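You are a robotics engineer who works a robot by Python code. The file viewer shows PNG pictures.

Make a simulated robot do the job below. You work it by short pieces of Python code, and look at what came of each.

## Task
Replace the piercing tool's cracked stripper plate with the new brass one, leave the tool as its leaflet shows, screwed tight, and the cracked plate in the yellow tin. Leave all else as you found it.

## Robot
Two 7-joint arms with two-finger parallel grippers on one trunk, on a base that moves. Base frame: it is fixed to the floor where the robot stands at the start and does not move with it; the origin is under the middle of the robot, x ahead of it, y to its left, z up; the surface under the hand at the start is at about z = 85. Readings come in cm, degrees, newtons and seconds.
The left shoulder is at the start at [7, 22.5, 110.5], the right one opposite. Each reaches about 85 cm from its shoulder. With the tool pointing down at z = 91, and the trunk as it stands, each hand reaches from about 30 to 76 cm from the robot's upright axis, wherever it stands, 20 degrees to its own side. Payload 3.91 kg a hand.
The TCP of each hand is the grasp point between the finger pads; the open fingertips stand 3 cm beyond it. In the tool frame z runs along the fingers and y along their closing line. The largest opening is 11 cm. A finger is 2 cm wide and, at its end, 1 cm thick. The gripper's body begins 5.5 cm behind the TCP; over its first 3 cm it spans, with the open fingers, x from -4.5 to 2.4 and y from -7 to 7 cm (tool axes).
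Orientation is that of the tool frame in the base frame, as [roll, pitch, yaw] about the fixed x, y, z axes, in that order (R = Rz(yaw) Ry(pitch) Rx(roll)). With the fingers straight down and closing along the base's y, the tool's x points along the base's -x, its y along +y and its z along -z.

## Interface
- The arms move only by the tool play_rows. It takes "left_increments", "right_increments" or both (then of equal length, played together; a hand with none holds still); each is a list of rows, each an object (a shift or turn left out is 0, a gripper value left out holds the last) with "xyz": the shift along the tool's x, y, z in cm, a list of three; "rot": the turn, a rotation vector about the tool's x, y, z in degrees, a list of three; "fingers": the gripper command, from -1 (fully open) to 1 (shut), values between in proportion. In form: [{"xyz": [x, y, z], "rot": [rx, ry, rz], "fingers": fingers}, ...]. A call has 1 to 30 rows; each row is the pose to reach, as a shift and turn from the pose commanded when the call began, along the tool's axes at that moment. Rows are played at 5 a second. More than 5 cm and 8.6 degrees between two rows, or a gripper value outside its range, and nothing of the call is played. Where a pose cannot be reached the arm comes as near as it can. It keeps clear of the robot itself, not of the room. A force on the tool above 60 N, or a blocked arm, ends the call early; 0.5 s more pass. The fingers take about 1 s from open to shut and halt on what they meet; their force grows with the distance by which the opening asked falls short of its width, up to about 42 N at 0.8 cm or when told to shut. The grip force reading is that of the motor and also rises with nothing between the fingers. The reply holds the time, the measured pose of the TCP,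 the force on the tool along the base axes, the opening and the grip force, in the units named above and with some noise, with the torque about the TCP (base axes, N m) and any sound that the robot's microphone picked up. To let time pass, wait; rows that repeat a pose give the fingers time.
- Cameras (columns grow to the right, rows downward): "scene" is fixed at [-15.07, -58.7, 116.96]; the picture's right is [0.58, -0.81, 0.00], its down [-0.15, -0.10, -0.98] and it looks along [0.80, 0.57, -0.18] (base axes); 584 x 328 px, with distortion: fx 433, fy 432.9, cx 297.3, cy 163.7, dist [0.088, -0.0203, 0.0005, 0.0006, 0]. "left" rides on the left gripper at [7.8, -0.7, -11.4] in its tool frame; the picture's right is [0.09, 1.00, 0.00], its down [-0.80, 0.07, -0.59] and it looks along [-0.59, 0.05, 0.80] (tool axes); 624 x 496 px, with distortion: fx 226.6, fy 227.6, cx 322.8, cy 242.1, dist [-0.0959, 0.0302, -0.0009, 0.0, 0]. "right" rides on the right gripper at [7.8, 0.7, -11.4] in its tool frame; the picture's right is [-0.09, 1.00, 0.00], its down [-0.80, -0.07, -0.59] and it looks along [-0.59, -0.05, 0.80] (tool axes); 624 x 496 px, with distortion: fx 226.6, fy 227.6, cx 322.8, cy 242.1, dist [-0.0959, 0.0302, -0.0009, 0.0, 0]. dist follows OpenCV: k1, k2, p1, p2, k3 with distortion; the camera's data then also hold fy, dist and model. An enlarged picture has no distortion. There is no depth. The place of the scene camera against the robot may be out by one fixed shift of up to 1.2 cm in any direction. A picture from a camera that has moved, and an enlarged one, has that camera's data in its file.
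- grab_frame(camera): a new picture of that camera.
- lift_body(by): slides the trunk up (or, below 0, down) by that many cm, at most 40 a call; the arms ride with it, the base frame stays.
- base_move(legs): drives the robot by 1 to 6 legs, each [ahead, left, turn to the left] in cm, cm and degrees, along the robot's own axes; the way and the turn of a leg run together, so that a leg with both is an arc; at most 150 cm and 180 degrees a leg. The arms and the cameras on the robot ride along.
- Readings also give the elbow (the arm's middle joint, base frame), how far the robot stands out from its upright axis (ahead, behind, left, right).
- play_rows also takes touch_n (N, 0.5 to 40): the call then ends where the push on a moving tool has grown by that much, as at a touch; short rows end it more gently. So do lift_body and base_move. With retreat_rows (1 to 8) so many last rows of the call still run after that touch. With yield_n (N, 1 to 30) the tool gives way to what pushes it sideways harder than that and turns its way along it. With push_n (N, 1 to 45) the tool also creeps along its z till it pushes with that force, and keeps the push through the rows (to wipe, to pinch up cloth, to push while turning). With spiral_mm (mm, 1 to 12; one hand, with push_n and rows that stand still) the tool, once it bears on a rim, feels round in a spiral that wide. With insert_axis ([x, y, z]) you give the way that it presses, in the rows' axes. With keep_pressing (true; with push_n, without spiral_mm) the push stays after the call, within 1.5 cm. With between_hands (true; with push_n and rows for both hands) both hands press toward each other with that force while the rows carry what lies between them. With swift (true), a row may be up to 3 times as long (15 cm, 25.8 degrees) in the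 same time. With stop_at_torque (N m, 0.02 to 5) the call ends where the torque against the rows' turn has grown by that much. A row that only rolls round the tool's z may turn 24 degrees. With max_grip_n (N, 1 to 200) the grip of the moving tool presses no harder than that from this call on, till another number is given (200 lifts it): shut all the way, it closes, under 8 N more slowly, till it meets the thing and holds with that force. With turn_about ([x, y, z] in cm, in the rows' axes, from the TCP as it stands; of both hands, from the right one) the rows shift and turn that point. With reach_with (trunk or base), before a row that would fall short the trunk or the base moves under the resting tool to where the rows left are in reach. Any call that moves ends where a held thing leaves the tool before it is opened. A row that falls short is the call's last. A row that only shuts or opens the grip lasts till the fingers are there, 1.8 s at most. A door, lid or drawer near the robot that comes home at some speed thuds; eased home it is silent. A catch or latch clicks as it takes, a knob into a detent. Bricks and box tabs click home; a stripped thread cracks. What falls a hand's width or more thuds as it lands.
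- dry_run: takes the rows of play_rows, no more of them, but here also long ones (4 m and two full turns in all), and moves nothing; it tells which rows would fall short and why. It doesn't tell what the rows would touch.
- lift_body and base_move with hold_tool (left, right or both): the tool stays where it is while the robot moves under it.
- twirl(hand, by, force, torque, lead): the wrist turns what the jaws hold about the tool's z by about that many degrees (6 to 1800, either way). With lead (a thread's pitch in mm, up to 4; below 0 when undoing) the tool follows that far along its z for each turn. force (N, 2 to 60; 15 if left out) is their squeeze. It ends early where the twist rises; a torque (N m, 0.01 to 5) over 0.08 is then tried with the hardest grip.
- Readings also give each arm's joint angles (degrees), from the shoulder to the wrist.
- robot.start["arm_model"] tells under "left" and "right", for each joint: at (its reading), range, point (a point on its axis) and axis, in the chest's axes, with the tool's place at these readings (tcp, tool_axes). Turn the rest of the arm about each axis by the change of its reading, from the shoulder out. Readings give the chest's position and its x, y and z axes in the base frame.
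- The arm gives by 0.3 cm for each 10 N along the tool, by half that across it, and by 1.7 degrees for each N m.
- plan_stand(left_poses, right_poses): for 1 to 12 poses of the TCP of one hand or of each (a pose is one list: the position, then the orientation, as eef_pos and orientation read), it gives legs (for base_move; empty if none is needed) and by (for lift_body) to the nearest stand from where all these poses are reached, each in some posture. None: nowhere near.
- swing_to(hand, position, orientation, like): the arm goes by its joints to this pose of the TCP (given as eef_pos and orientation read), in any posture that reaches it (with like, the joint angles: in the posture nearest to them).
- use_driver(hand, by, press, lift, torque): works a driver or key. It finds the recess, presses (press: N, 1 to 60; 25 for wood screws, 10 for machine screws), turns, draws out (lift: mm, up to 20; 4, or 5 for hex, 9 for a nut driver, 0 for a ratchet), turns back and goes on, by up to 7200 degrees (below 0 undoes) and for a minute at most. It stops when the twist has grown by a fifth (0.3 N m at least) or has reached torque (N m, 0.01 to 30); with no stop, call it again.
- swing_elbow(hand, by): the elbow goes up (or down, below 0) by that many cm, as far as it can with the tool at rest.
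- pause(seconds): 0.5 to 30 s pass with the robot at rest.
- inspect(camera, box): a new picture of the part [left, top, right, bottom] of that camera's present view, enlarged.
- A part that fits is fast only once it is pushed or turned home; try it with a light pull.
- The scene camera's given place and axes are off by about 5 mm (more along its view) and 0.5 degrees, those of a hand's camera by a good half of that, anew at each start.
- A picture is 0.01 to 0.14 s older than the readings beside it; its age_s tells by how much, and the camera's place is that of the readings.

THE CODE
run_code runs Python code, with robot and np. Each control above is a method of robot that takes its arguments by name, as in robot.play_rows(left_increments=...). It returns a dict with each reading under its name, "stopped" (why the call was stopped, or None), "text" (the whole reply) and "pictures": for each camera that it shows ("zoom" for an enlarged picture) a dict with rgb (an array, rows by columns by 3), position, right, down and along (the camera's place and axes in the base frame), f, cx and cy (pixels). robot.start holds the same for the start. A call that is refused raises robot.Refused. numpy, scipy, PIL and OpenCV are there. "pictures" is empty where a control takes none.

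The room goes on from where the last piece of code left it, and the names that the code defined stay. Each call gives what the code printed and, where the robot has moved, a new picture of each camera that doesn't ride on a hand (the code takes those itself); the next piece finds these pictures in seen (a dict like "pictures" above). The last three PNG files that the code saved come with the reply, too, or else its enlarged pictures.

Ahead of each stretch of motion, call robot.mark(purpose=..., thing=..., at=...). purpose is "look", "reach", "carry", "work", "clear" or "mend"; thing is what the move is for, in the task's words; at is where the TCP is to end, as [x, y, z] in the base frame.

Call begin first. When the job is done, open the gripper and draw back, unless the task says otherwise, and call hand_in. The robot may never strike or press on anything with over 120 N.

Request:
begin()

```text
The code runs in /workdir/runs/start0.
time: 0.0
left_eef_pos: [50.09, 10.08, 107.25]
left_orientation: [180.0, -0.1, 180.0]
left_ft_force: [0.0, -0.4, 1.1]
left_torque: [0.0, -0.03, -0.03]
left_opening: 11.02
left_grip_force: 0.0
left_joint angles: [139.4, 16.1, -120.4, 84.3, -83.7, 47.7, 147.7]
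left_elbow: [26.67, 29.24, 132.45]
right_eef_pos: [36.52, -25.19, 111.42]
right_orientation: [179.9, -0.2, 180.0]
right_ft_force: [0.2, -0.4, -0.5]
right_torque: [0.02, 0.01, 0.0]
right_opening: 10.98
right_grip_force: 0.1
right_joint angles: [-1.9, 143.2, 34.5, 116.7, -80.8, 58.6, 140.5]
right_elbow: [9.55, -39.72, 135.05]
trunk travel left (down, up): [-60.0, 34.0]
robot x, y, heading: [0.39, 0.34, -0.1]
stands out: [55.4, 26.5, 36.8, 47.5]
chest position: [0.47, -0.08, 110.4]
chest axes: [[1.0, 0.0, -0.0034], [0.0, 1.0, 0.0007], [0.0034, -0.0007, 1.0]]
at 0 s; pictures: scene
```

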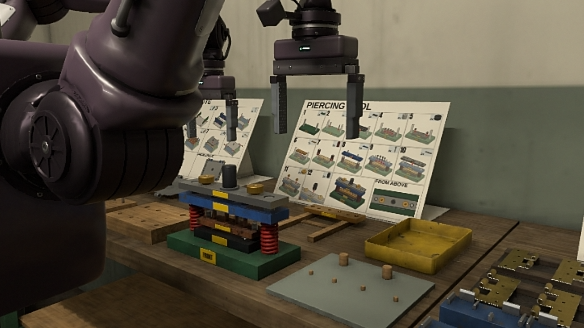

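```python
from PIL import Image
import json
print(robot.start.keys())
def save(p,name,scale=1):
    im=Image.fromarray(p['rgb'])
    if scale!=1: im=im.resize((int(im.width*scale),int(im.height*scale)),Image.LANCZOS)
    im.save(name)
for c in ['left','right']:
    r=robot.grab_frame(camera=c)
    p=r['pictures'][c]
    print({k:v for k,v in p.items() if k!='rgb'})
    save(p,c+'.png',2)
r=robot.inspect(camera='scene',box=[270,90,460,230])
print(r['pictures'].keys(), r['pictures']['zoom']['rgb'].shape)
save(r['pictures']['zoom'],'z.png')
```

```text
dict_keys(['stopped', 'text', 'time', 'left_eef_pos', 'left_orientation', 'left_ft_force', 'left_torque', 'left_opening', 'left_grip_force', 'left_joint angles', 'left_elbow', 'right_eef_pos', 'right_orientation', 'right_ft_force', 'right_torque', 'right_opening', 'right_grip_force', 'right_joint angles', 'right_elbow', 'trunk travel left (down, up)', 'robot x, y, heading', 'stands out', 'chest position', 'chest axes', 'pictures', 'arm_model'])
{'position': array([ 42.12,   9.4 , 118.75]), 'right': array([-0.0893,  0.996 ,  0.0017]), 'down': array([0.8028, 0.071 , 0.592 ]), 'along': array([ 0.5896,  0.0541, -0.806 ]), 'f': 226.6, 'cx': 322.8, 'cy': 242.1, 'fy': 227.6, 'dist': array([-0.0959,  0.0302, -0.0009,  0.    ,  0.    ]), 'model': 'radial', 'age_s': 0.042}
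{'position': array([ 28.74, -24.5 , 122.73]), 'right': array([8.880e-02, 9.961e-01, 8.000e-04]), 'down': array([ 0.8022, -0.072 ,  0.5927]), 'along': array([ 0.5904, -0.0519, -0.8054]), 'f': 226.6, 'cx': 322.8, 'cy': 242.1, 'fy': 227.6, 'dist': array([-0.0959,  0.0302, -0.0009,  0.    ,  0.    ]), 'model': 'radial', 'age_s': 0.046}
dict_keys(['zoom']) (327, 584, 3)
at 0 s; pictures: left.png, right.png, z.png
```

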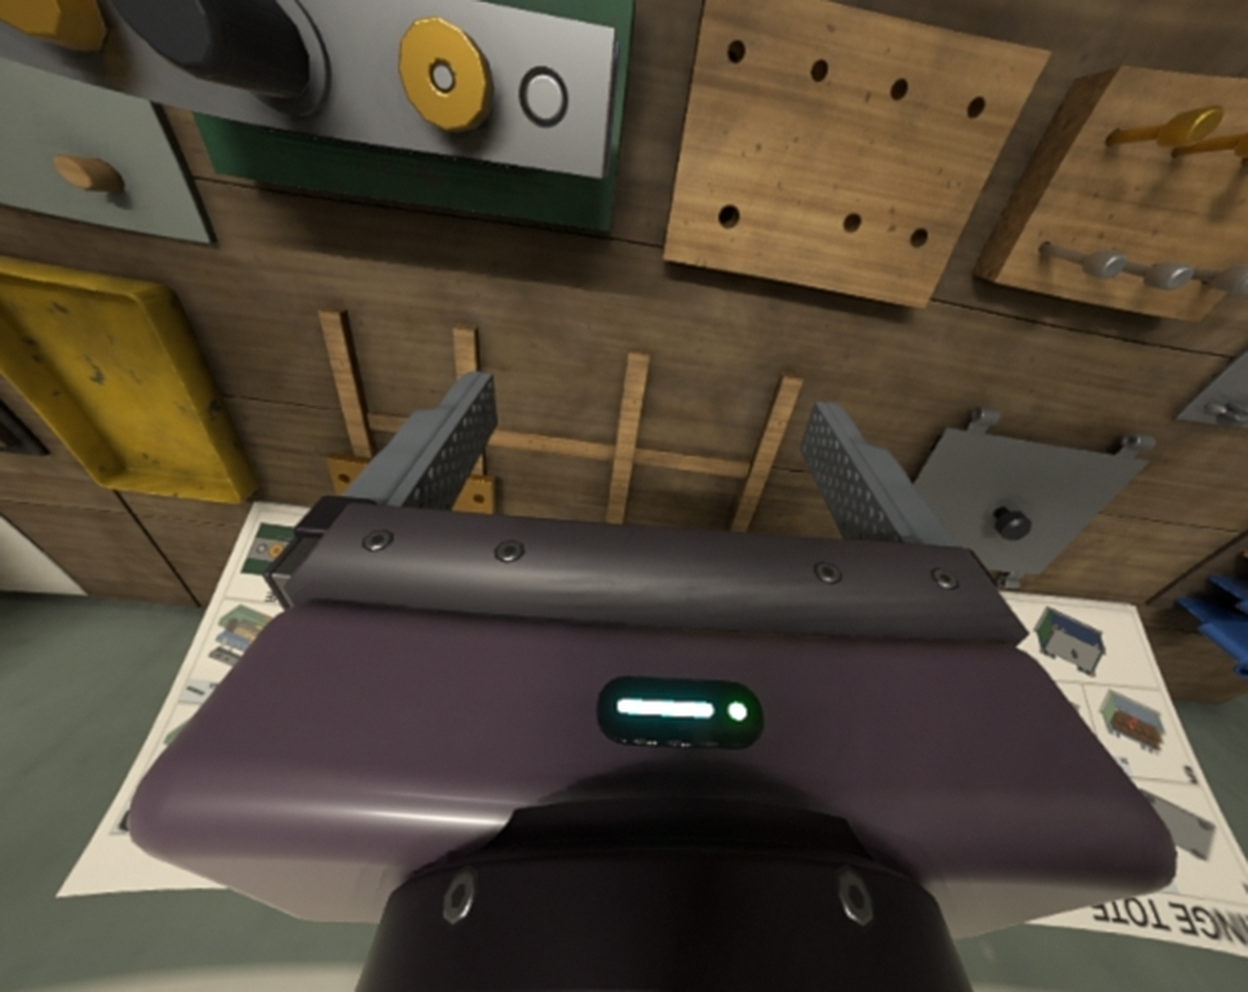

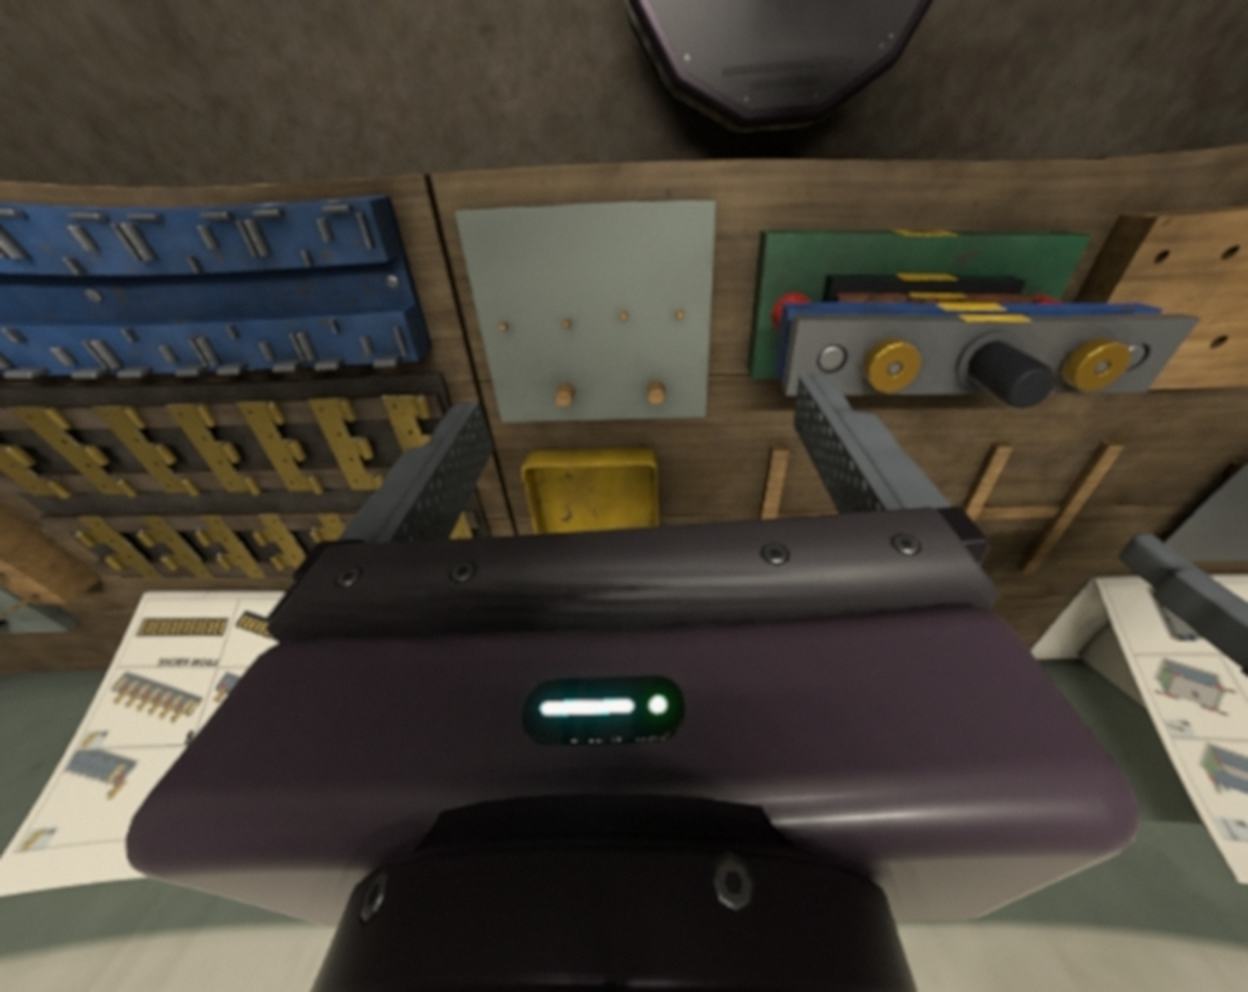

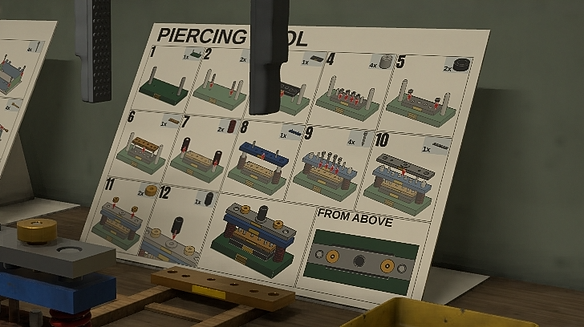

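```python
def zoom(cam,box,name,scale=2):
    r=robot.inspect(camera=cam,box=box)
    p=r['pictures']['zoom']
    save(p,name,scale)
    return p
zoom('scene',[295,108,375,153],'z1.png')
zoom('scene',[365,108,445,153],'z2.png')
zoom('scene',[280,136,360,181],'z3.png');
```

```text
at 0 s; pictures: z1.png, z2.png, z3.png
```

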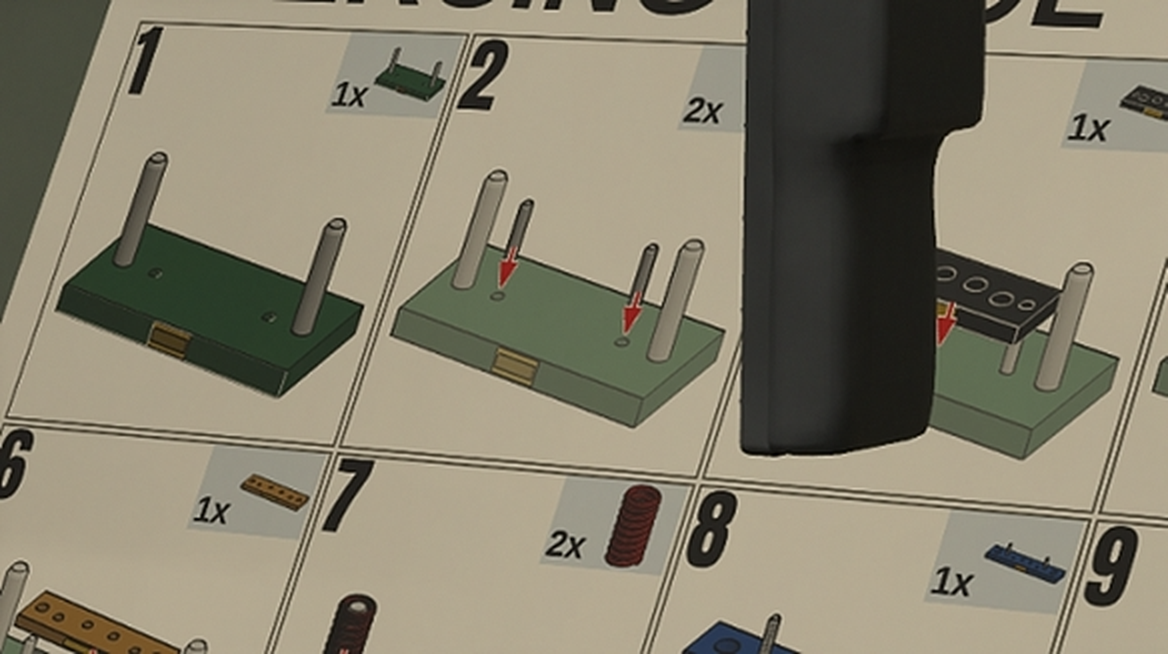

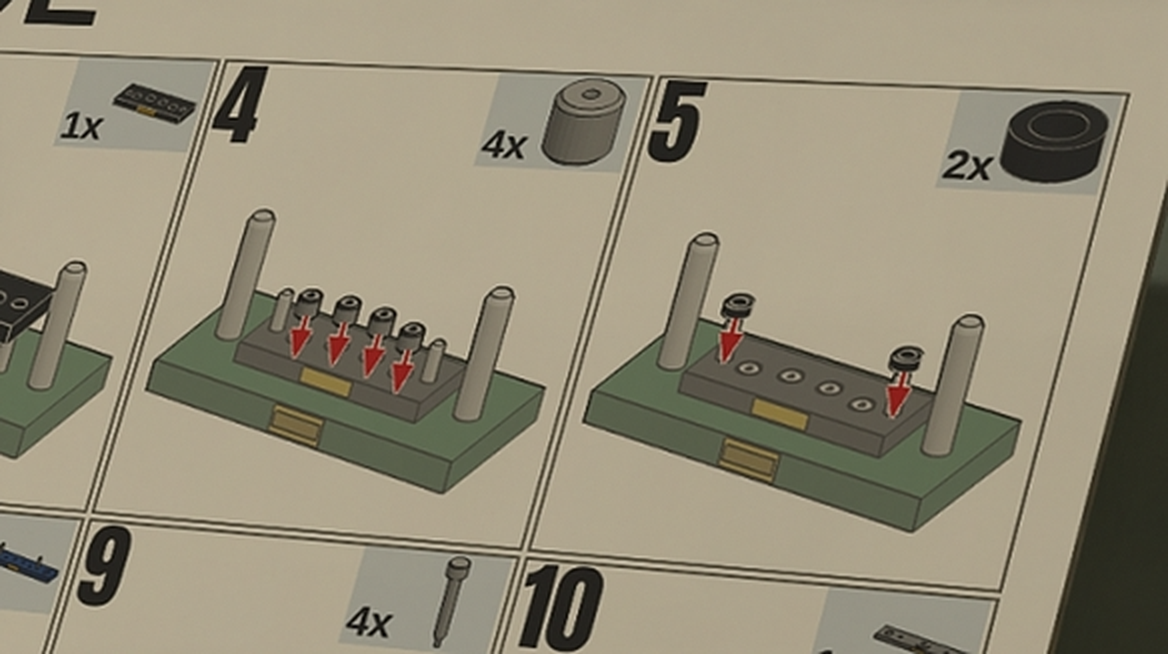

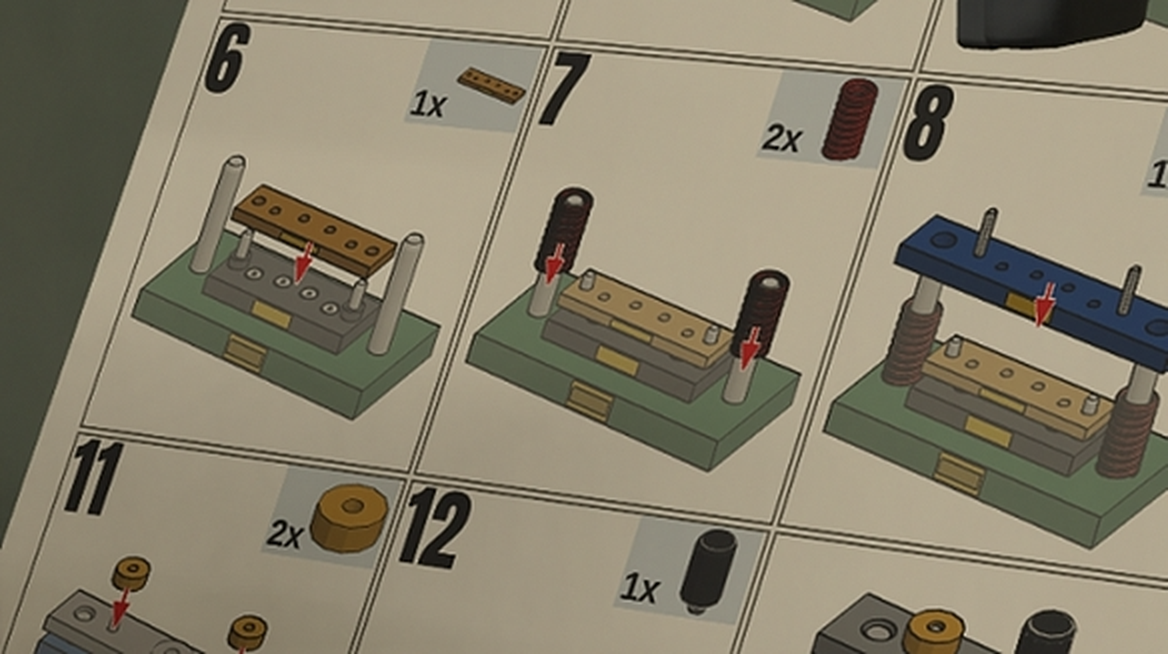

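```python
zoom('scene',[355,140,435,185],'z1.png')
zoom('scene',[270,163,350,208],'z2.png')
zoom('scene',[325,170,425,226],'z3.png');
```

```text
at 0 s; pictures: z1.png, z2.png, z3.png
```

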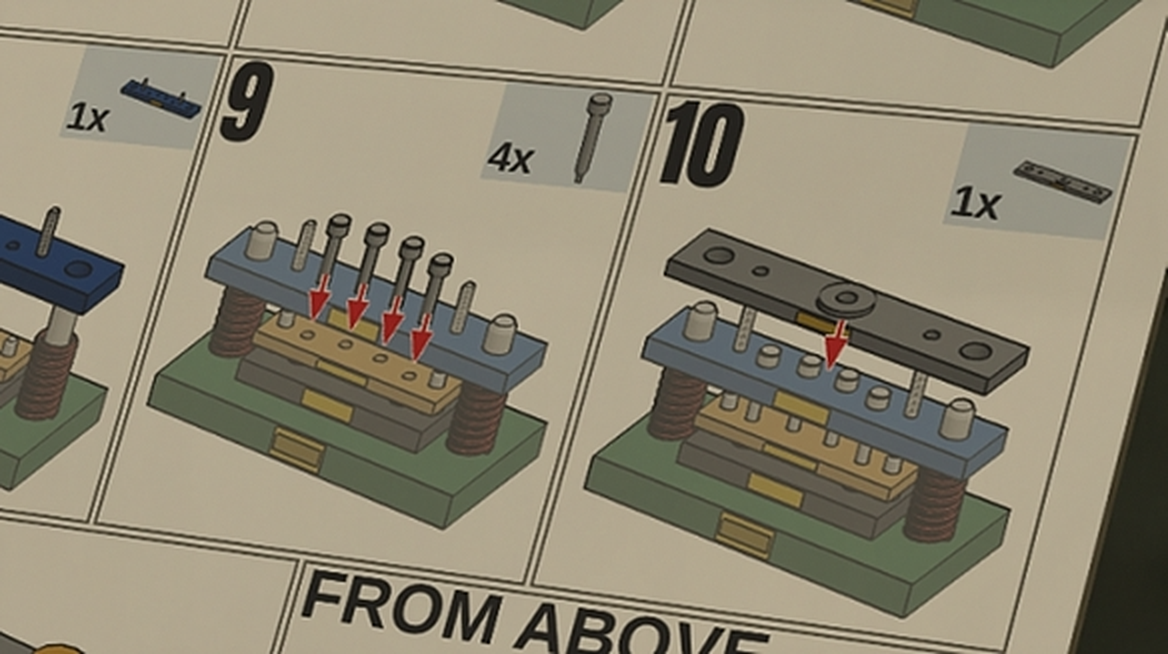

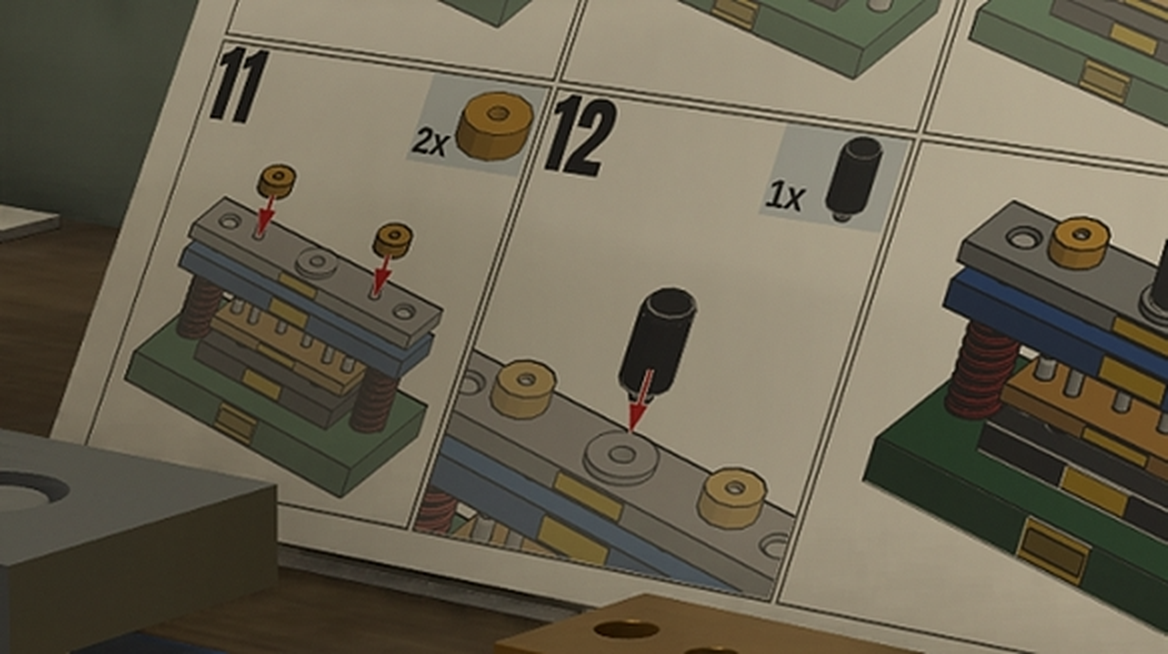

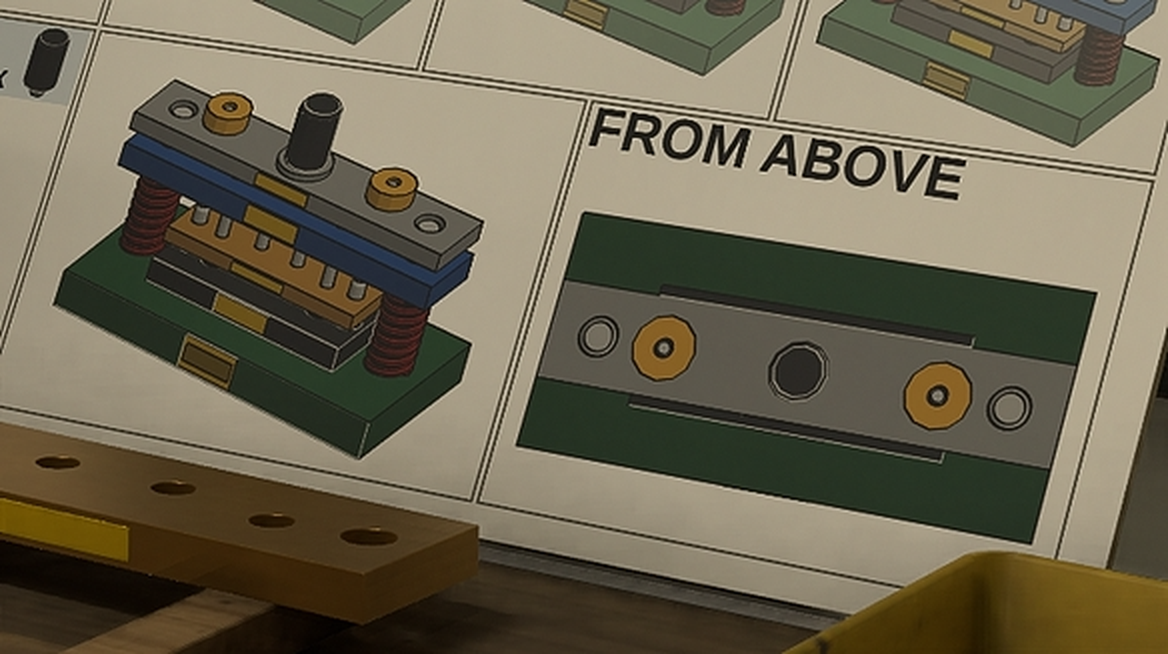

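```python
zoom('scene',[150,155,320,285],'z1.png')
zoom('scene',[170,190,270,250],'z2.png')
zoom('scene',[260,190,480,328],'z3.png');
```

```text
at 0 s; pictures: z1.png, z2.png, z3.png
```

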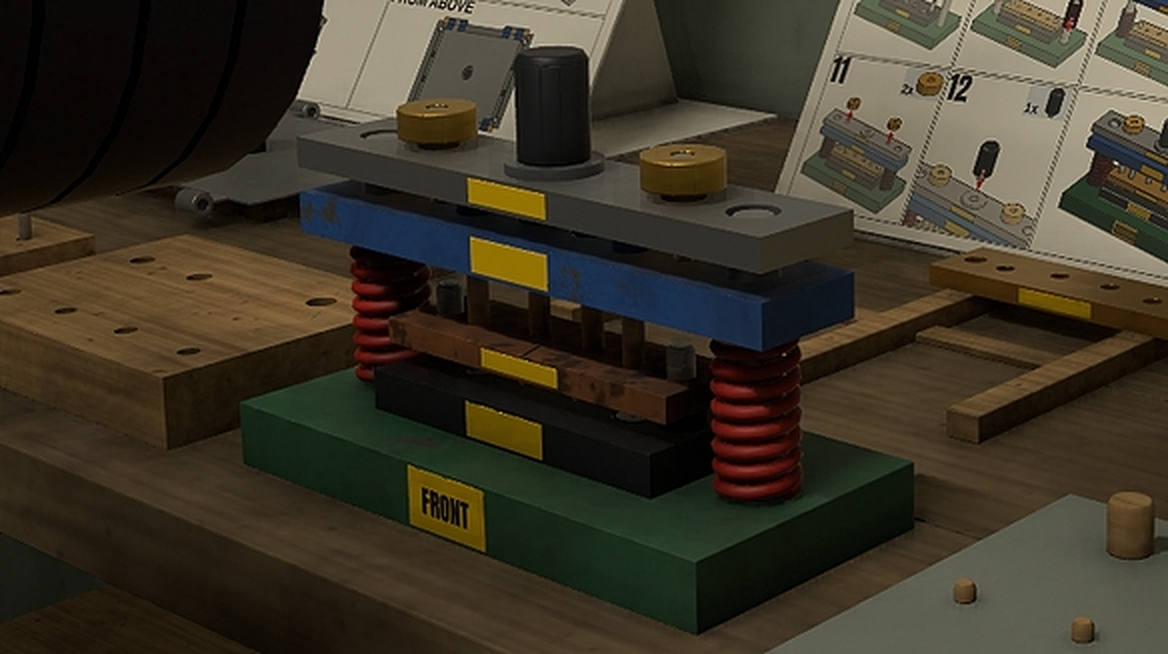

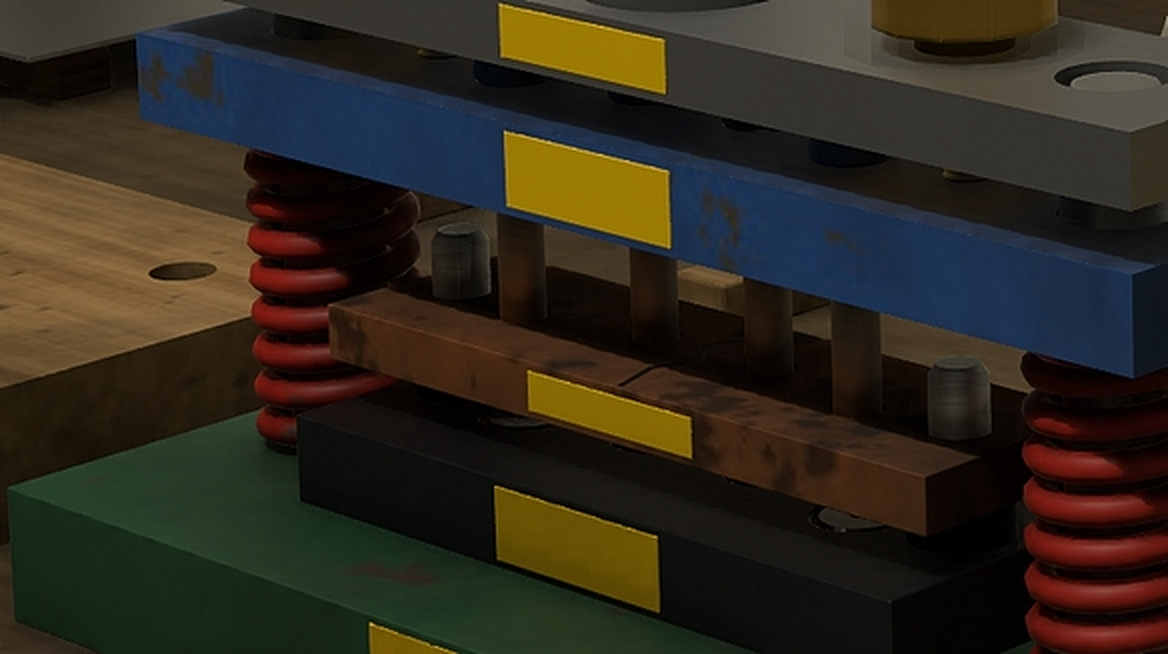

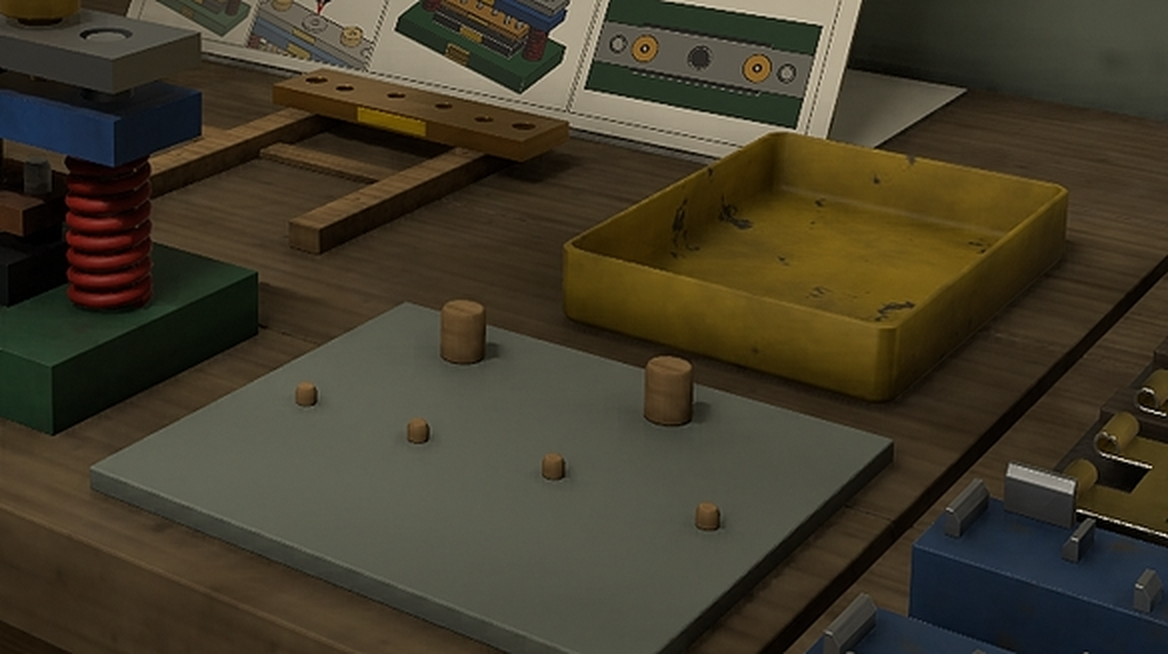

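```python
Z={}
Z['r1']=zoom('right',[365,95,615,225],'z1.png',2)
Z['l1']=zoom('left',[0,0,330,160],'z2.png',2)
Z['s1']=zoom('scene',[185,160,280,213],'z3.png',2)
for k in Z: print(k,Z[k]['rgb'].shape,{a:b for a,b in Z[k].items() if a!='rgb'})
print(robot.start['arm_model'])
```

```text
r1 (497, 624, 3) {'position': array([ 28.74, -24.5 , 122.73]), 'right': array([8.880e-02, 9.961e-01, 8.000e-04]), 'down': array([ 0.8022, -0.072 ,  0.5927]), 'along': array([ 0.5904, -0.0519, -0.8054]), 'f': 518.5, 'cx': -97.0, 'cy': 447.3, 'age_s': 0.046}
l1 (497, 624, 3) {'position': array([ 42.12,   9.4 , 118.75]), 'right': array([-0.0893,  0.996 ,  0.0017]), 'down': array([0.8028, 0.071 , 0.592 ]), 'along': array([ 0.5896,  0.0541, -0.806 ]), 'f': 404.9, 'cx': 610.0, 'cy': 495.7, 'age_s': 0.042}
s1 (327, 584, 3) {'position': array([-15.07, -58.7 , 116.96]), 'right': array([ 0.5817, -0.8134,  0.    ]), 'down': array([-0.1465, -0.1047, -0.9837]), 'along': array([ 0.8001,  0.5722, -0.1801]), 'f': 2676.6, 'cx': 690.4, 'cy': 22.8, 'age_s': 0.028}
{'left': {'at': [139.45, 16.13, -120.38, 84.27, -83.71, 47.73, 147.69], 'range': [[-66.0, 170.0], [-23.0, 147.0], [-147.0, 147.0], [2.0, 144.0], [-84.0, 84.0], [-115.0, 115.0], [-172.0, 172.0]], 'point': [[6.62, 15.58, 0.03], [6.62, 22.58, 0.03], [12.22, 25.08, 6.61], [26.36, 29.27, 21.69], [44.6, 7.28, 21.17], [49.31, 10.25, 16.15], [49.34, 10.24, 10.65]], 'axis': [[0.0, -1.0, 0.0007], [-0.762, 0.0005, 0.6475], [-0.6221, -0.2784, -0.7318], [0.5664, 0.4854, -0.666], [-0.5649, -0.3597, -0.7426], [-0.5344, 0.8452, -0.0029], [-0.0048, 0.0004, 1.0]], 'slides': [False, False, False, False, False, False, False], 'tcp': [49.4, 10.24, -2.85], 'tool_axes': [[-1.0, 0.0001, -0.0048], [0.0001, 1.0, -0.0004], [0.0048, -0.0004, -1.0]]}, 'right': {'at': [-1.94,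 143.15, 34.51, 116.73, -80.84, 58.58, 140.46], 'range': [[-66.0, 170.0], [-23.0, 147.0], [-147.0, 147.0], [2.0, 144.0], [-84.0, 84.0], [-115.0, 115.0], [-172.0, 172.0]], 'point': [[6.62, -15.42, 0.05], [6.62, -22.42, 0.06], [6.84, -27.81, 7.26], [9.02, -39.49, 24.69], [30.73, -20.93, 24.15], [35.69, -25.01, 20.27], [35.72, -25.01, 14.77]], 'axis': [[0.0, -1.0, 0.0007], [-0.9995, 0.0, 0.0305], [0.0244, -0.5991, 0.8003], [-0.5512, 0.6598, 0.5108], [0.3969, -0.3311, 0.8561], [0.6368, 0.771, 0.003], [0.0058, -0.0009, -1.0]], 'slides': [False, False, False, False, False, False, False], 'tcp': [35.8, -25.02, 1.27], 'tool_axes': [[-1.0, 0.0004, -0.0058], [0.0004, 1.0, -0.0009], [0.0058, -0.0009, -1.0]]}}
at 0 s; pictures: z1.png, z2.png, z3.png
```

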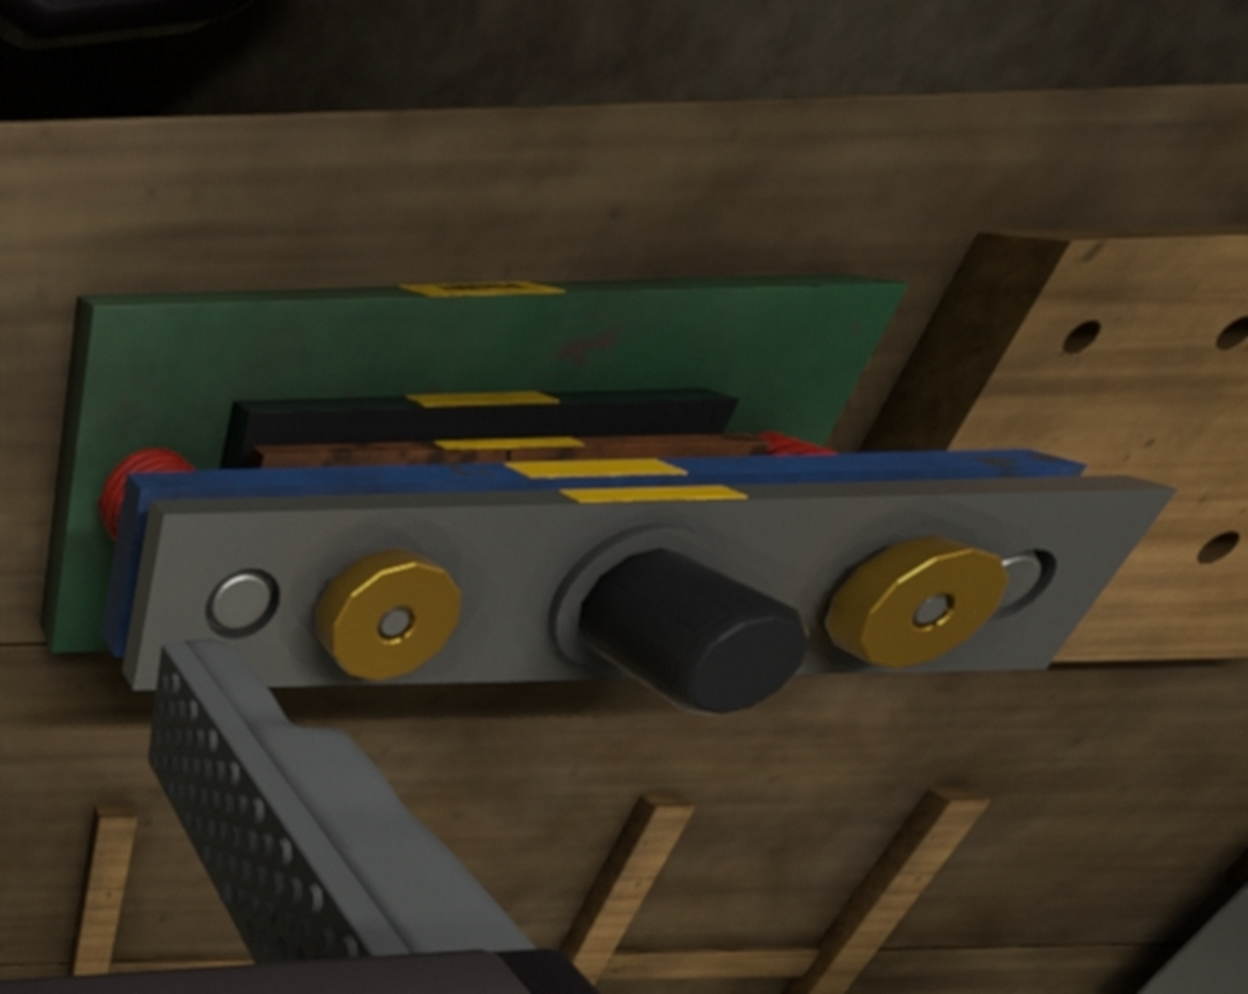

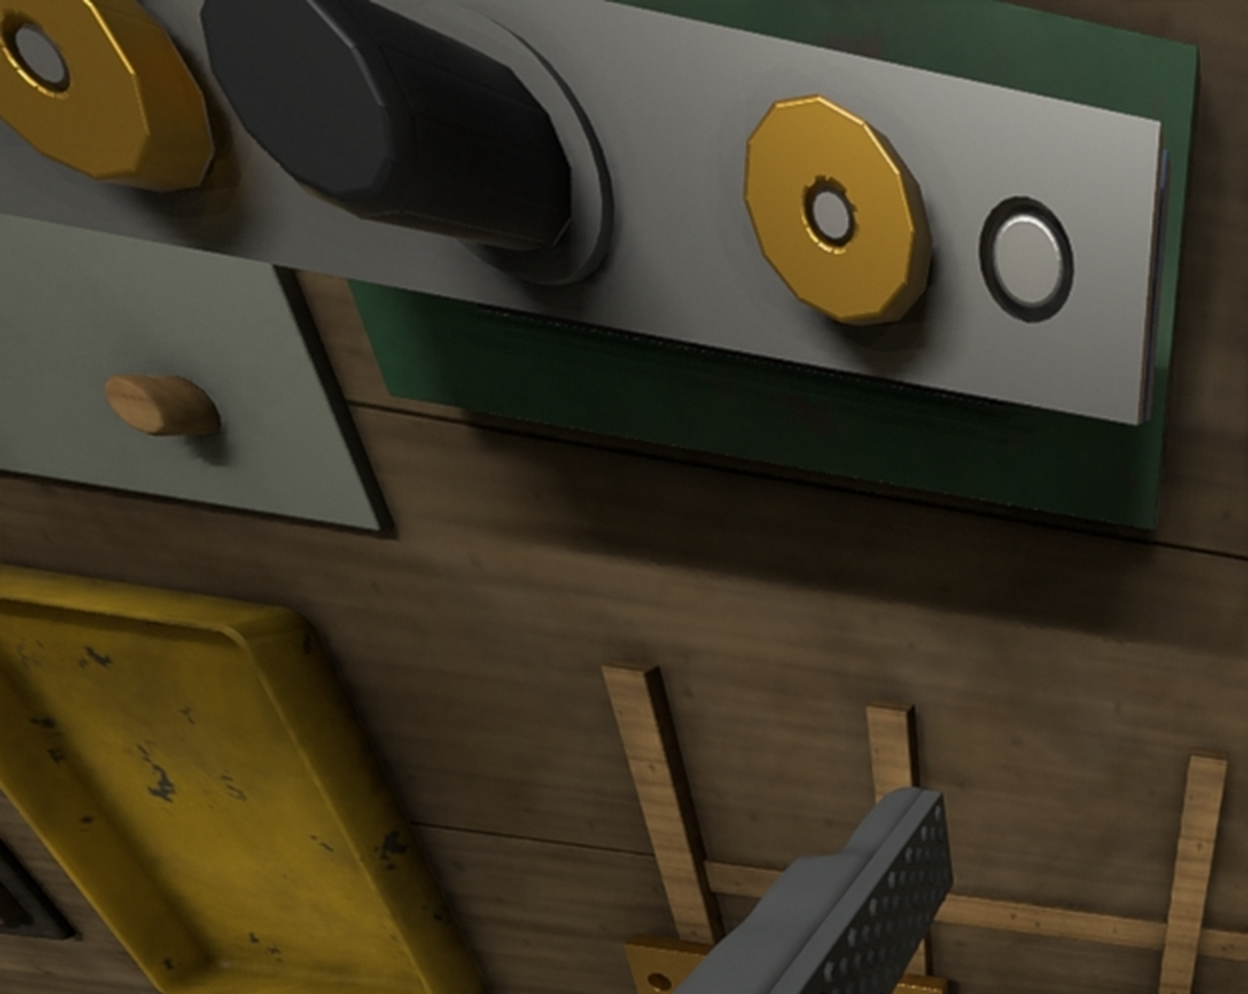

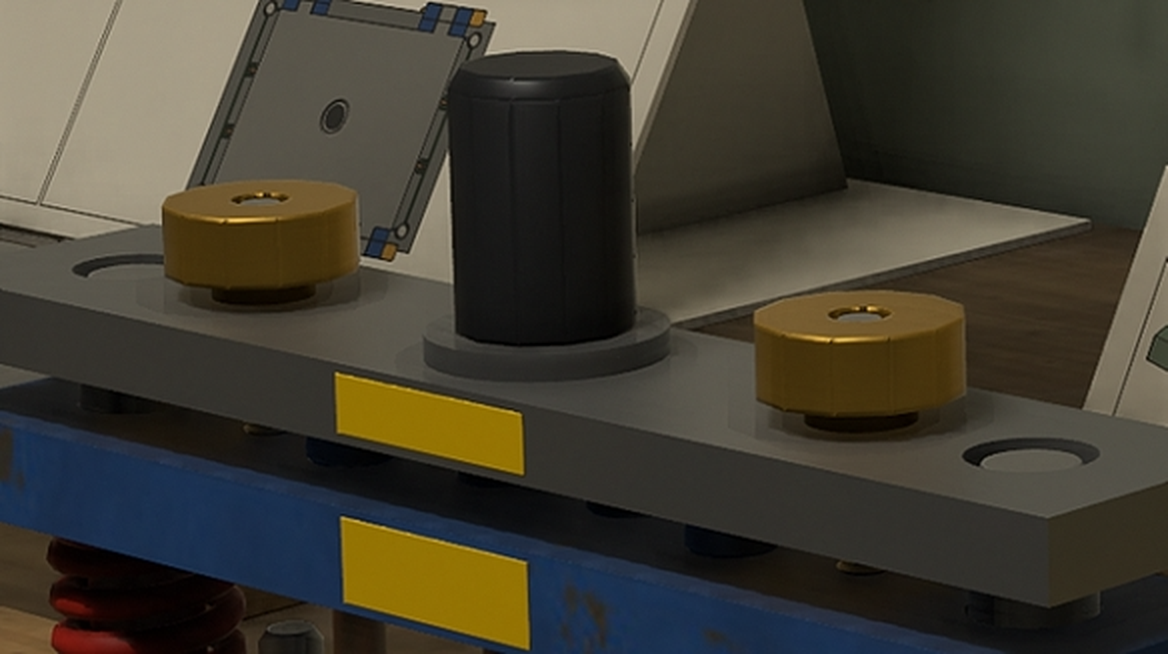

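```python
import cv2
from scipy.spatial.transform import Rotation as Rot
np.set_printoptions(precision=2,suppress=True,linewidth=160)
def ray(p,u,v,scale=2):
    u=(u+0.5)/scale-0.5; v=(v+0.5)/scale-0.5
    if 'dist' in p and p['dist'] is not None:
        K=np.array([[p['f'],0,p['cx']],[0,p.get('fy',p['f']),p['cy']],[0,0,1]])
        x,y=cv2.undistortPoints(np.array([[[u,v]]],float),K,np.array(p['dist'],float))[0,0]
    else:
        x=(u-p['cx'])/p['f']; y=(v-p['cy'])/p['f']
    d=x*np.array(p['right'])+y*np.array(p['down'])+np.array(p['along'])
    return np.array(p['position'],float),d/np.linalg.norm(d)
def tri(*rays):
    A=np.zeros((3,3));b=np.zeros(3)
    for o,d in rays:
        M=np.eye(3)-np.outer(d,d);A+=M;b+=M@o
    X=np.linalg.solve(A,b)
    return X,np.array([np.linalg.norm(np.cross(X-o,d)) for o,d in rays])
def onz(r,z):
    o,d=r; return o+d*(z-o[2])/d[2]
def onx(r,x):
    o,d=r; return o+d*(x-o[0])/d[0]
def proj(p,X,scale=2):
    X=np.atleast_2d(X)-np.array(p['position'])
    c=np.stack([X@p['right'],X@p['down'],X@p['along']],1)
    if 'dist' in p and p['dist'] is not None:
        K=np.array([[p['f'],0,p['cx']],[0,p.get('fy',p['f']),p['cy']],[0,0,1]])
        uv=cv2.projectPoints(c,np.zeros(3),np.zeros(3),K,np.array(p['dist'],float))[0][:,0]
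    else:
        uv=c[:,:2]/c[:,2:]*p['f']+[p['cx'],p['cy']]
    return (uv+0.5)*scale-0.5
r1,l1,s1=Z['r1'],Z['l1'],Z['s1']
print('FL',tri(ray(r1,1175,488),ray(l1,1160,121)))
print('BL',tri(ray(r1,1047,667),ray(l1,1139,424)))
print('FR',tri(ray(r1,162,502),ray(s1,1050,517)))
print('Lnut',tri(ray(r1,932,609),ray(l1,830,214)),tri(ray(r1,932,609),ray(l1,830,214),ray(s1,260,200)))
print('Rnut',tri(ray(r1,396,622),ray(l1,38,55)),tri(ray(r1,396,622),ray(l1,38,55),ray(s1,860,316)))
print('Rpil',tri(ray(r1,242,601),ray(s1,1030,461)))
print('shank',tri(ray(r1,748,665),ray(s1,540,66)))
print('base FL',tri(ray(r1,908,283),ray(l1,1198,46)))
```

```text
FL (array([38.31,  7.84, 96.87]), array([0.26, 0.26]))
BL (array([42.96,  7.6 , 96.82]), array([0.21, 0.21]))
FR (array([ 36.04, -17.08,  98.83]), array([0.08, 0.08]))
Lnut (array([40.26,  1.99, 98.35]), array([0.21, 0.21])) (array([40.25,  1.97, 99.22]), array([0.68, 0.4 , 0.63]))
Rnut (array([ 39.44, -10.94,  98.37]), array([0.19, 0.19])) (array([ 39.43, -10.8 ,  99.21]), array([0.57, 0.58, 0.71]))
Rpil (array([ 38.53, -14.81,  98.68]), array([0.16, 0.16]))
shank (array([ 39.05,  -5.7 , 102.85]), array([0.36, 0.36]))
base FL (array([35.05,  8.1 , 87.01]), array([0.27, 0.27]))
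at 0 s; pictures: none, as the robot has not moved
```

```python
Z['lf']=zoom('left',[190,150,470,300],'z1.png',2)
Z['rf']=zoom('right',[190,150,470,300],'z2.png',2)
Z['sf']=zoom('scene',[180,50,370,157],'z3.png',2)
def T_of(pos,ori):
    return np.array(pos,float),Rot.from_euler('xyz',ori,degrees=True).as_matrix()
st=robot.start
for h,k in (('left','lf'),('right','rf')):
    P,R=T_of(st[h+'_eef_pos'],st[h+'_orientation'])
    pts=np.array([[x,y,3] for y in(-5.5,5.5) for x in (-1,1)])
    print(h,pts.tolist(),'\n',proj(Z[k],pts@R.T+P),'\n',proj(Z['sf'],pts@R.T+P))
```

```text
left [[-1.0, -5.5, 3.0], [1.0, -5.5, 3.0], [-1.0, 5.5, 3.0], [1.0, 5.5, 3.0]] 
 [[265.94 473.34]
 [252.33 366.26]
 [887.04 520.25]
 [919.46 420.56]] 
 [[341.56 584.8 ]
 [300.3  591.4 ]
 [121.99 560.55]
 [ 79.78 566.32]]
right [[-1.0, -5.5, 3.0], [1.0, -5.5, 3.0], [-1.0, 5.5, 3.0], [1.0, 5.5, 3.0]] 
 [[285.21 516.02]
 [251.57 414.44]
 [916.25 468.25]
 [930.38 359.06]] 
 [[1068.47  596.61]
 [1024.67  607.01]
 [ 673.65  558.78]
 [ 624.31  567.22]]
at 0 s; pictures: z1.png, z2.png, z3.png
```

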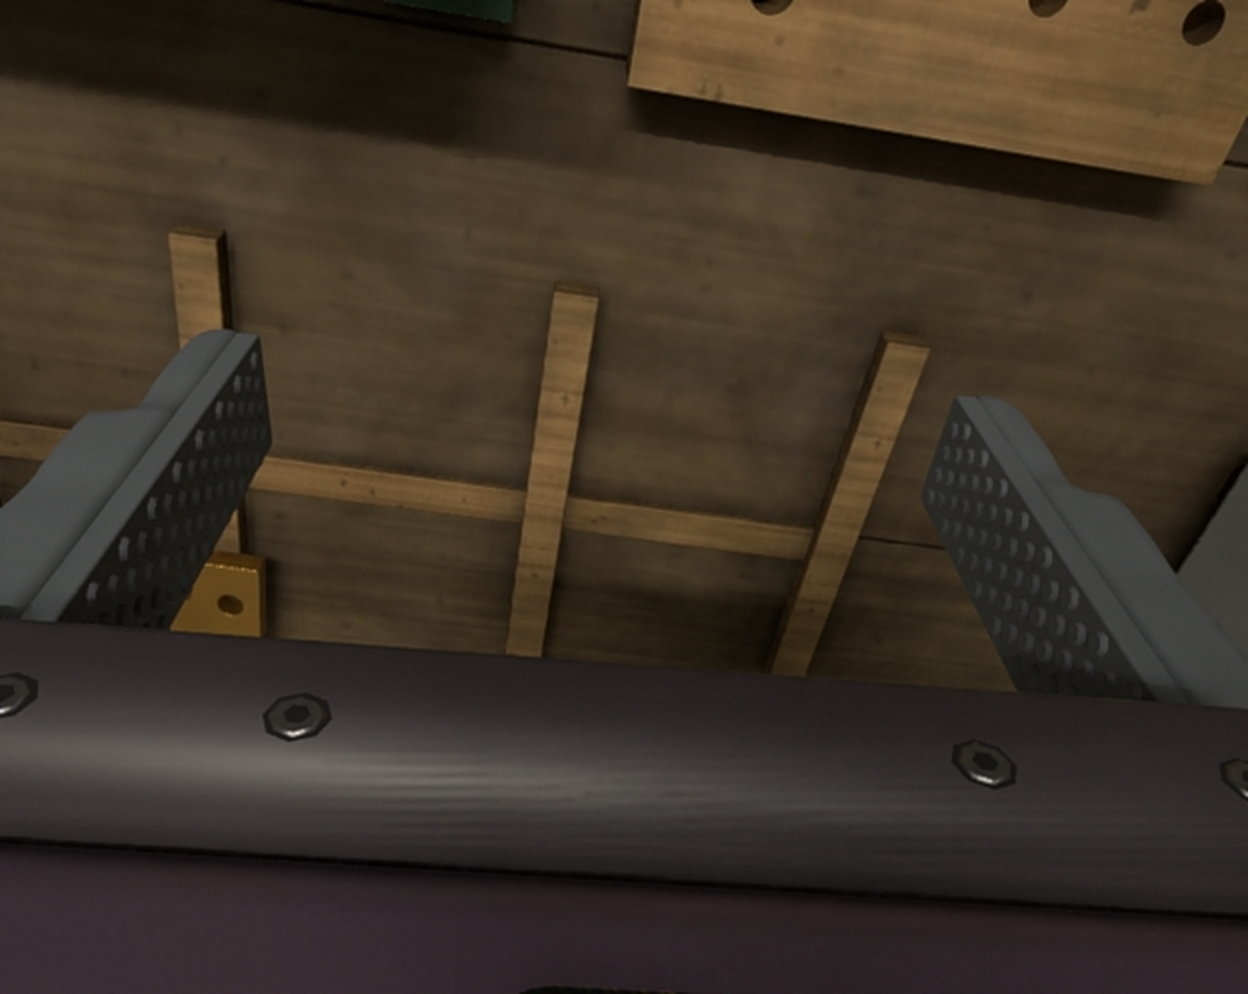

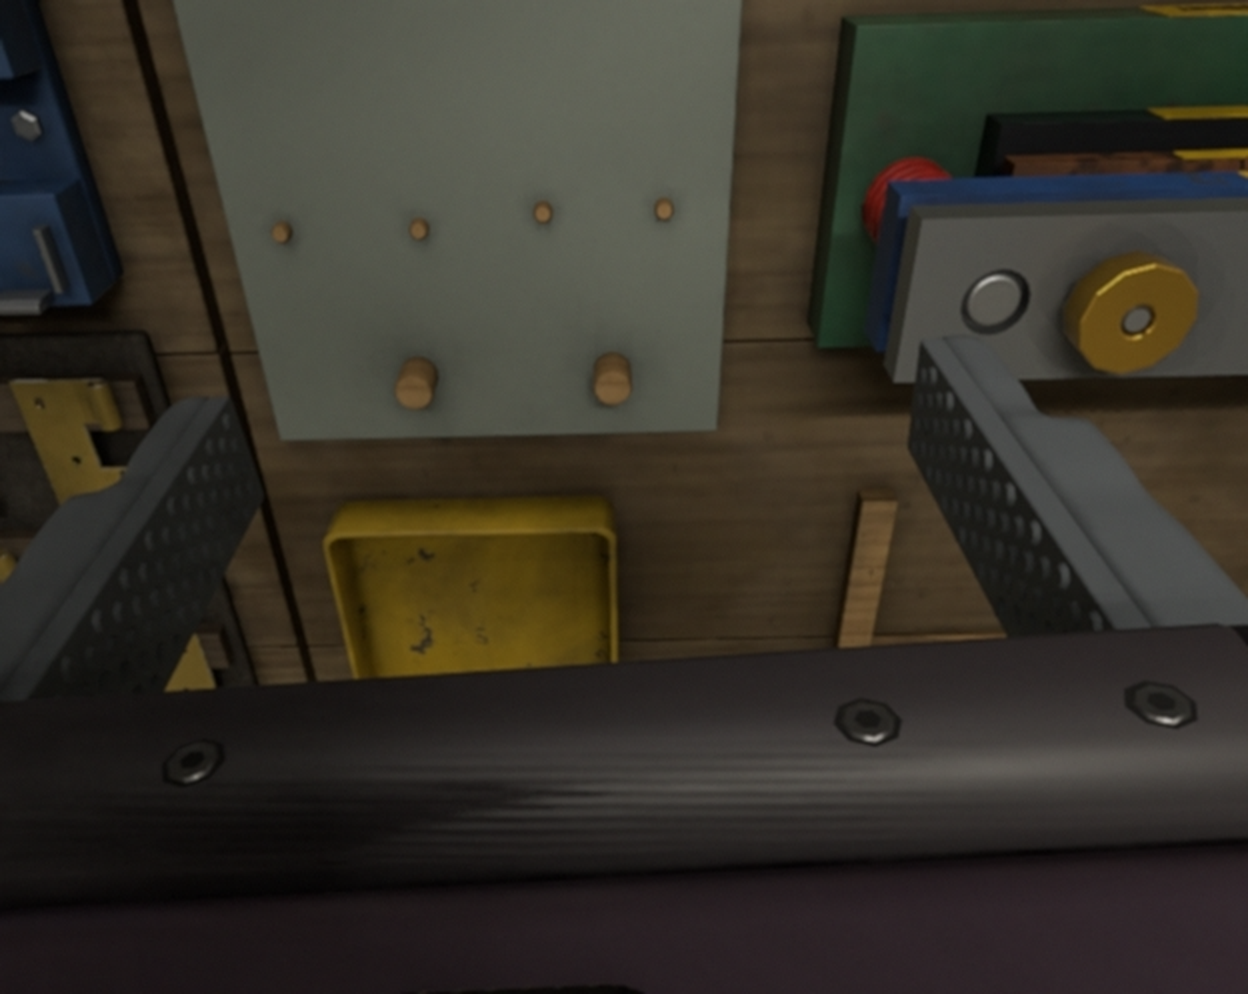

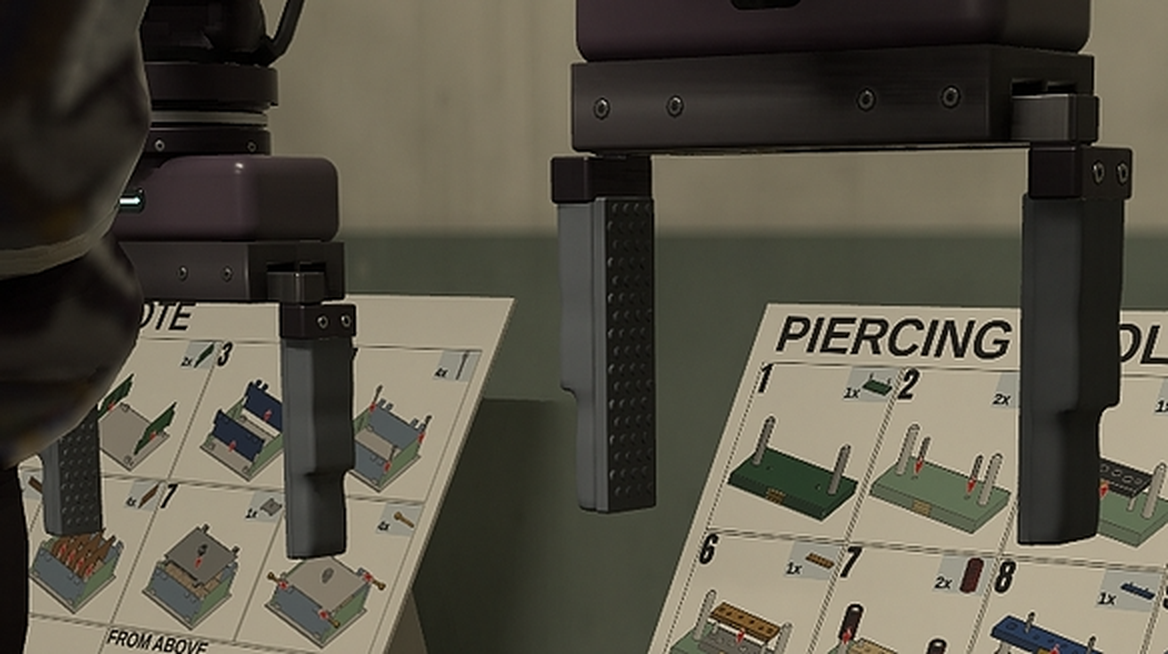

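```python
Z['s2']=zoom('scene',[150,155,320,285],'z1.png',2)
Z['r2']=zoom('right',[370,105,470,210],'z2.png',2)
Z['r3']=zoom('right',[500,100,610,210],'z3.png',2)
```

```text
at 0 s; pictures: z1.png, z2.png, z3.png
```

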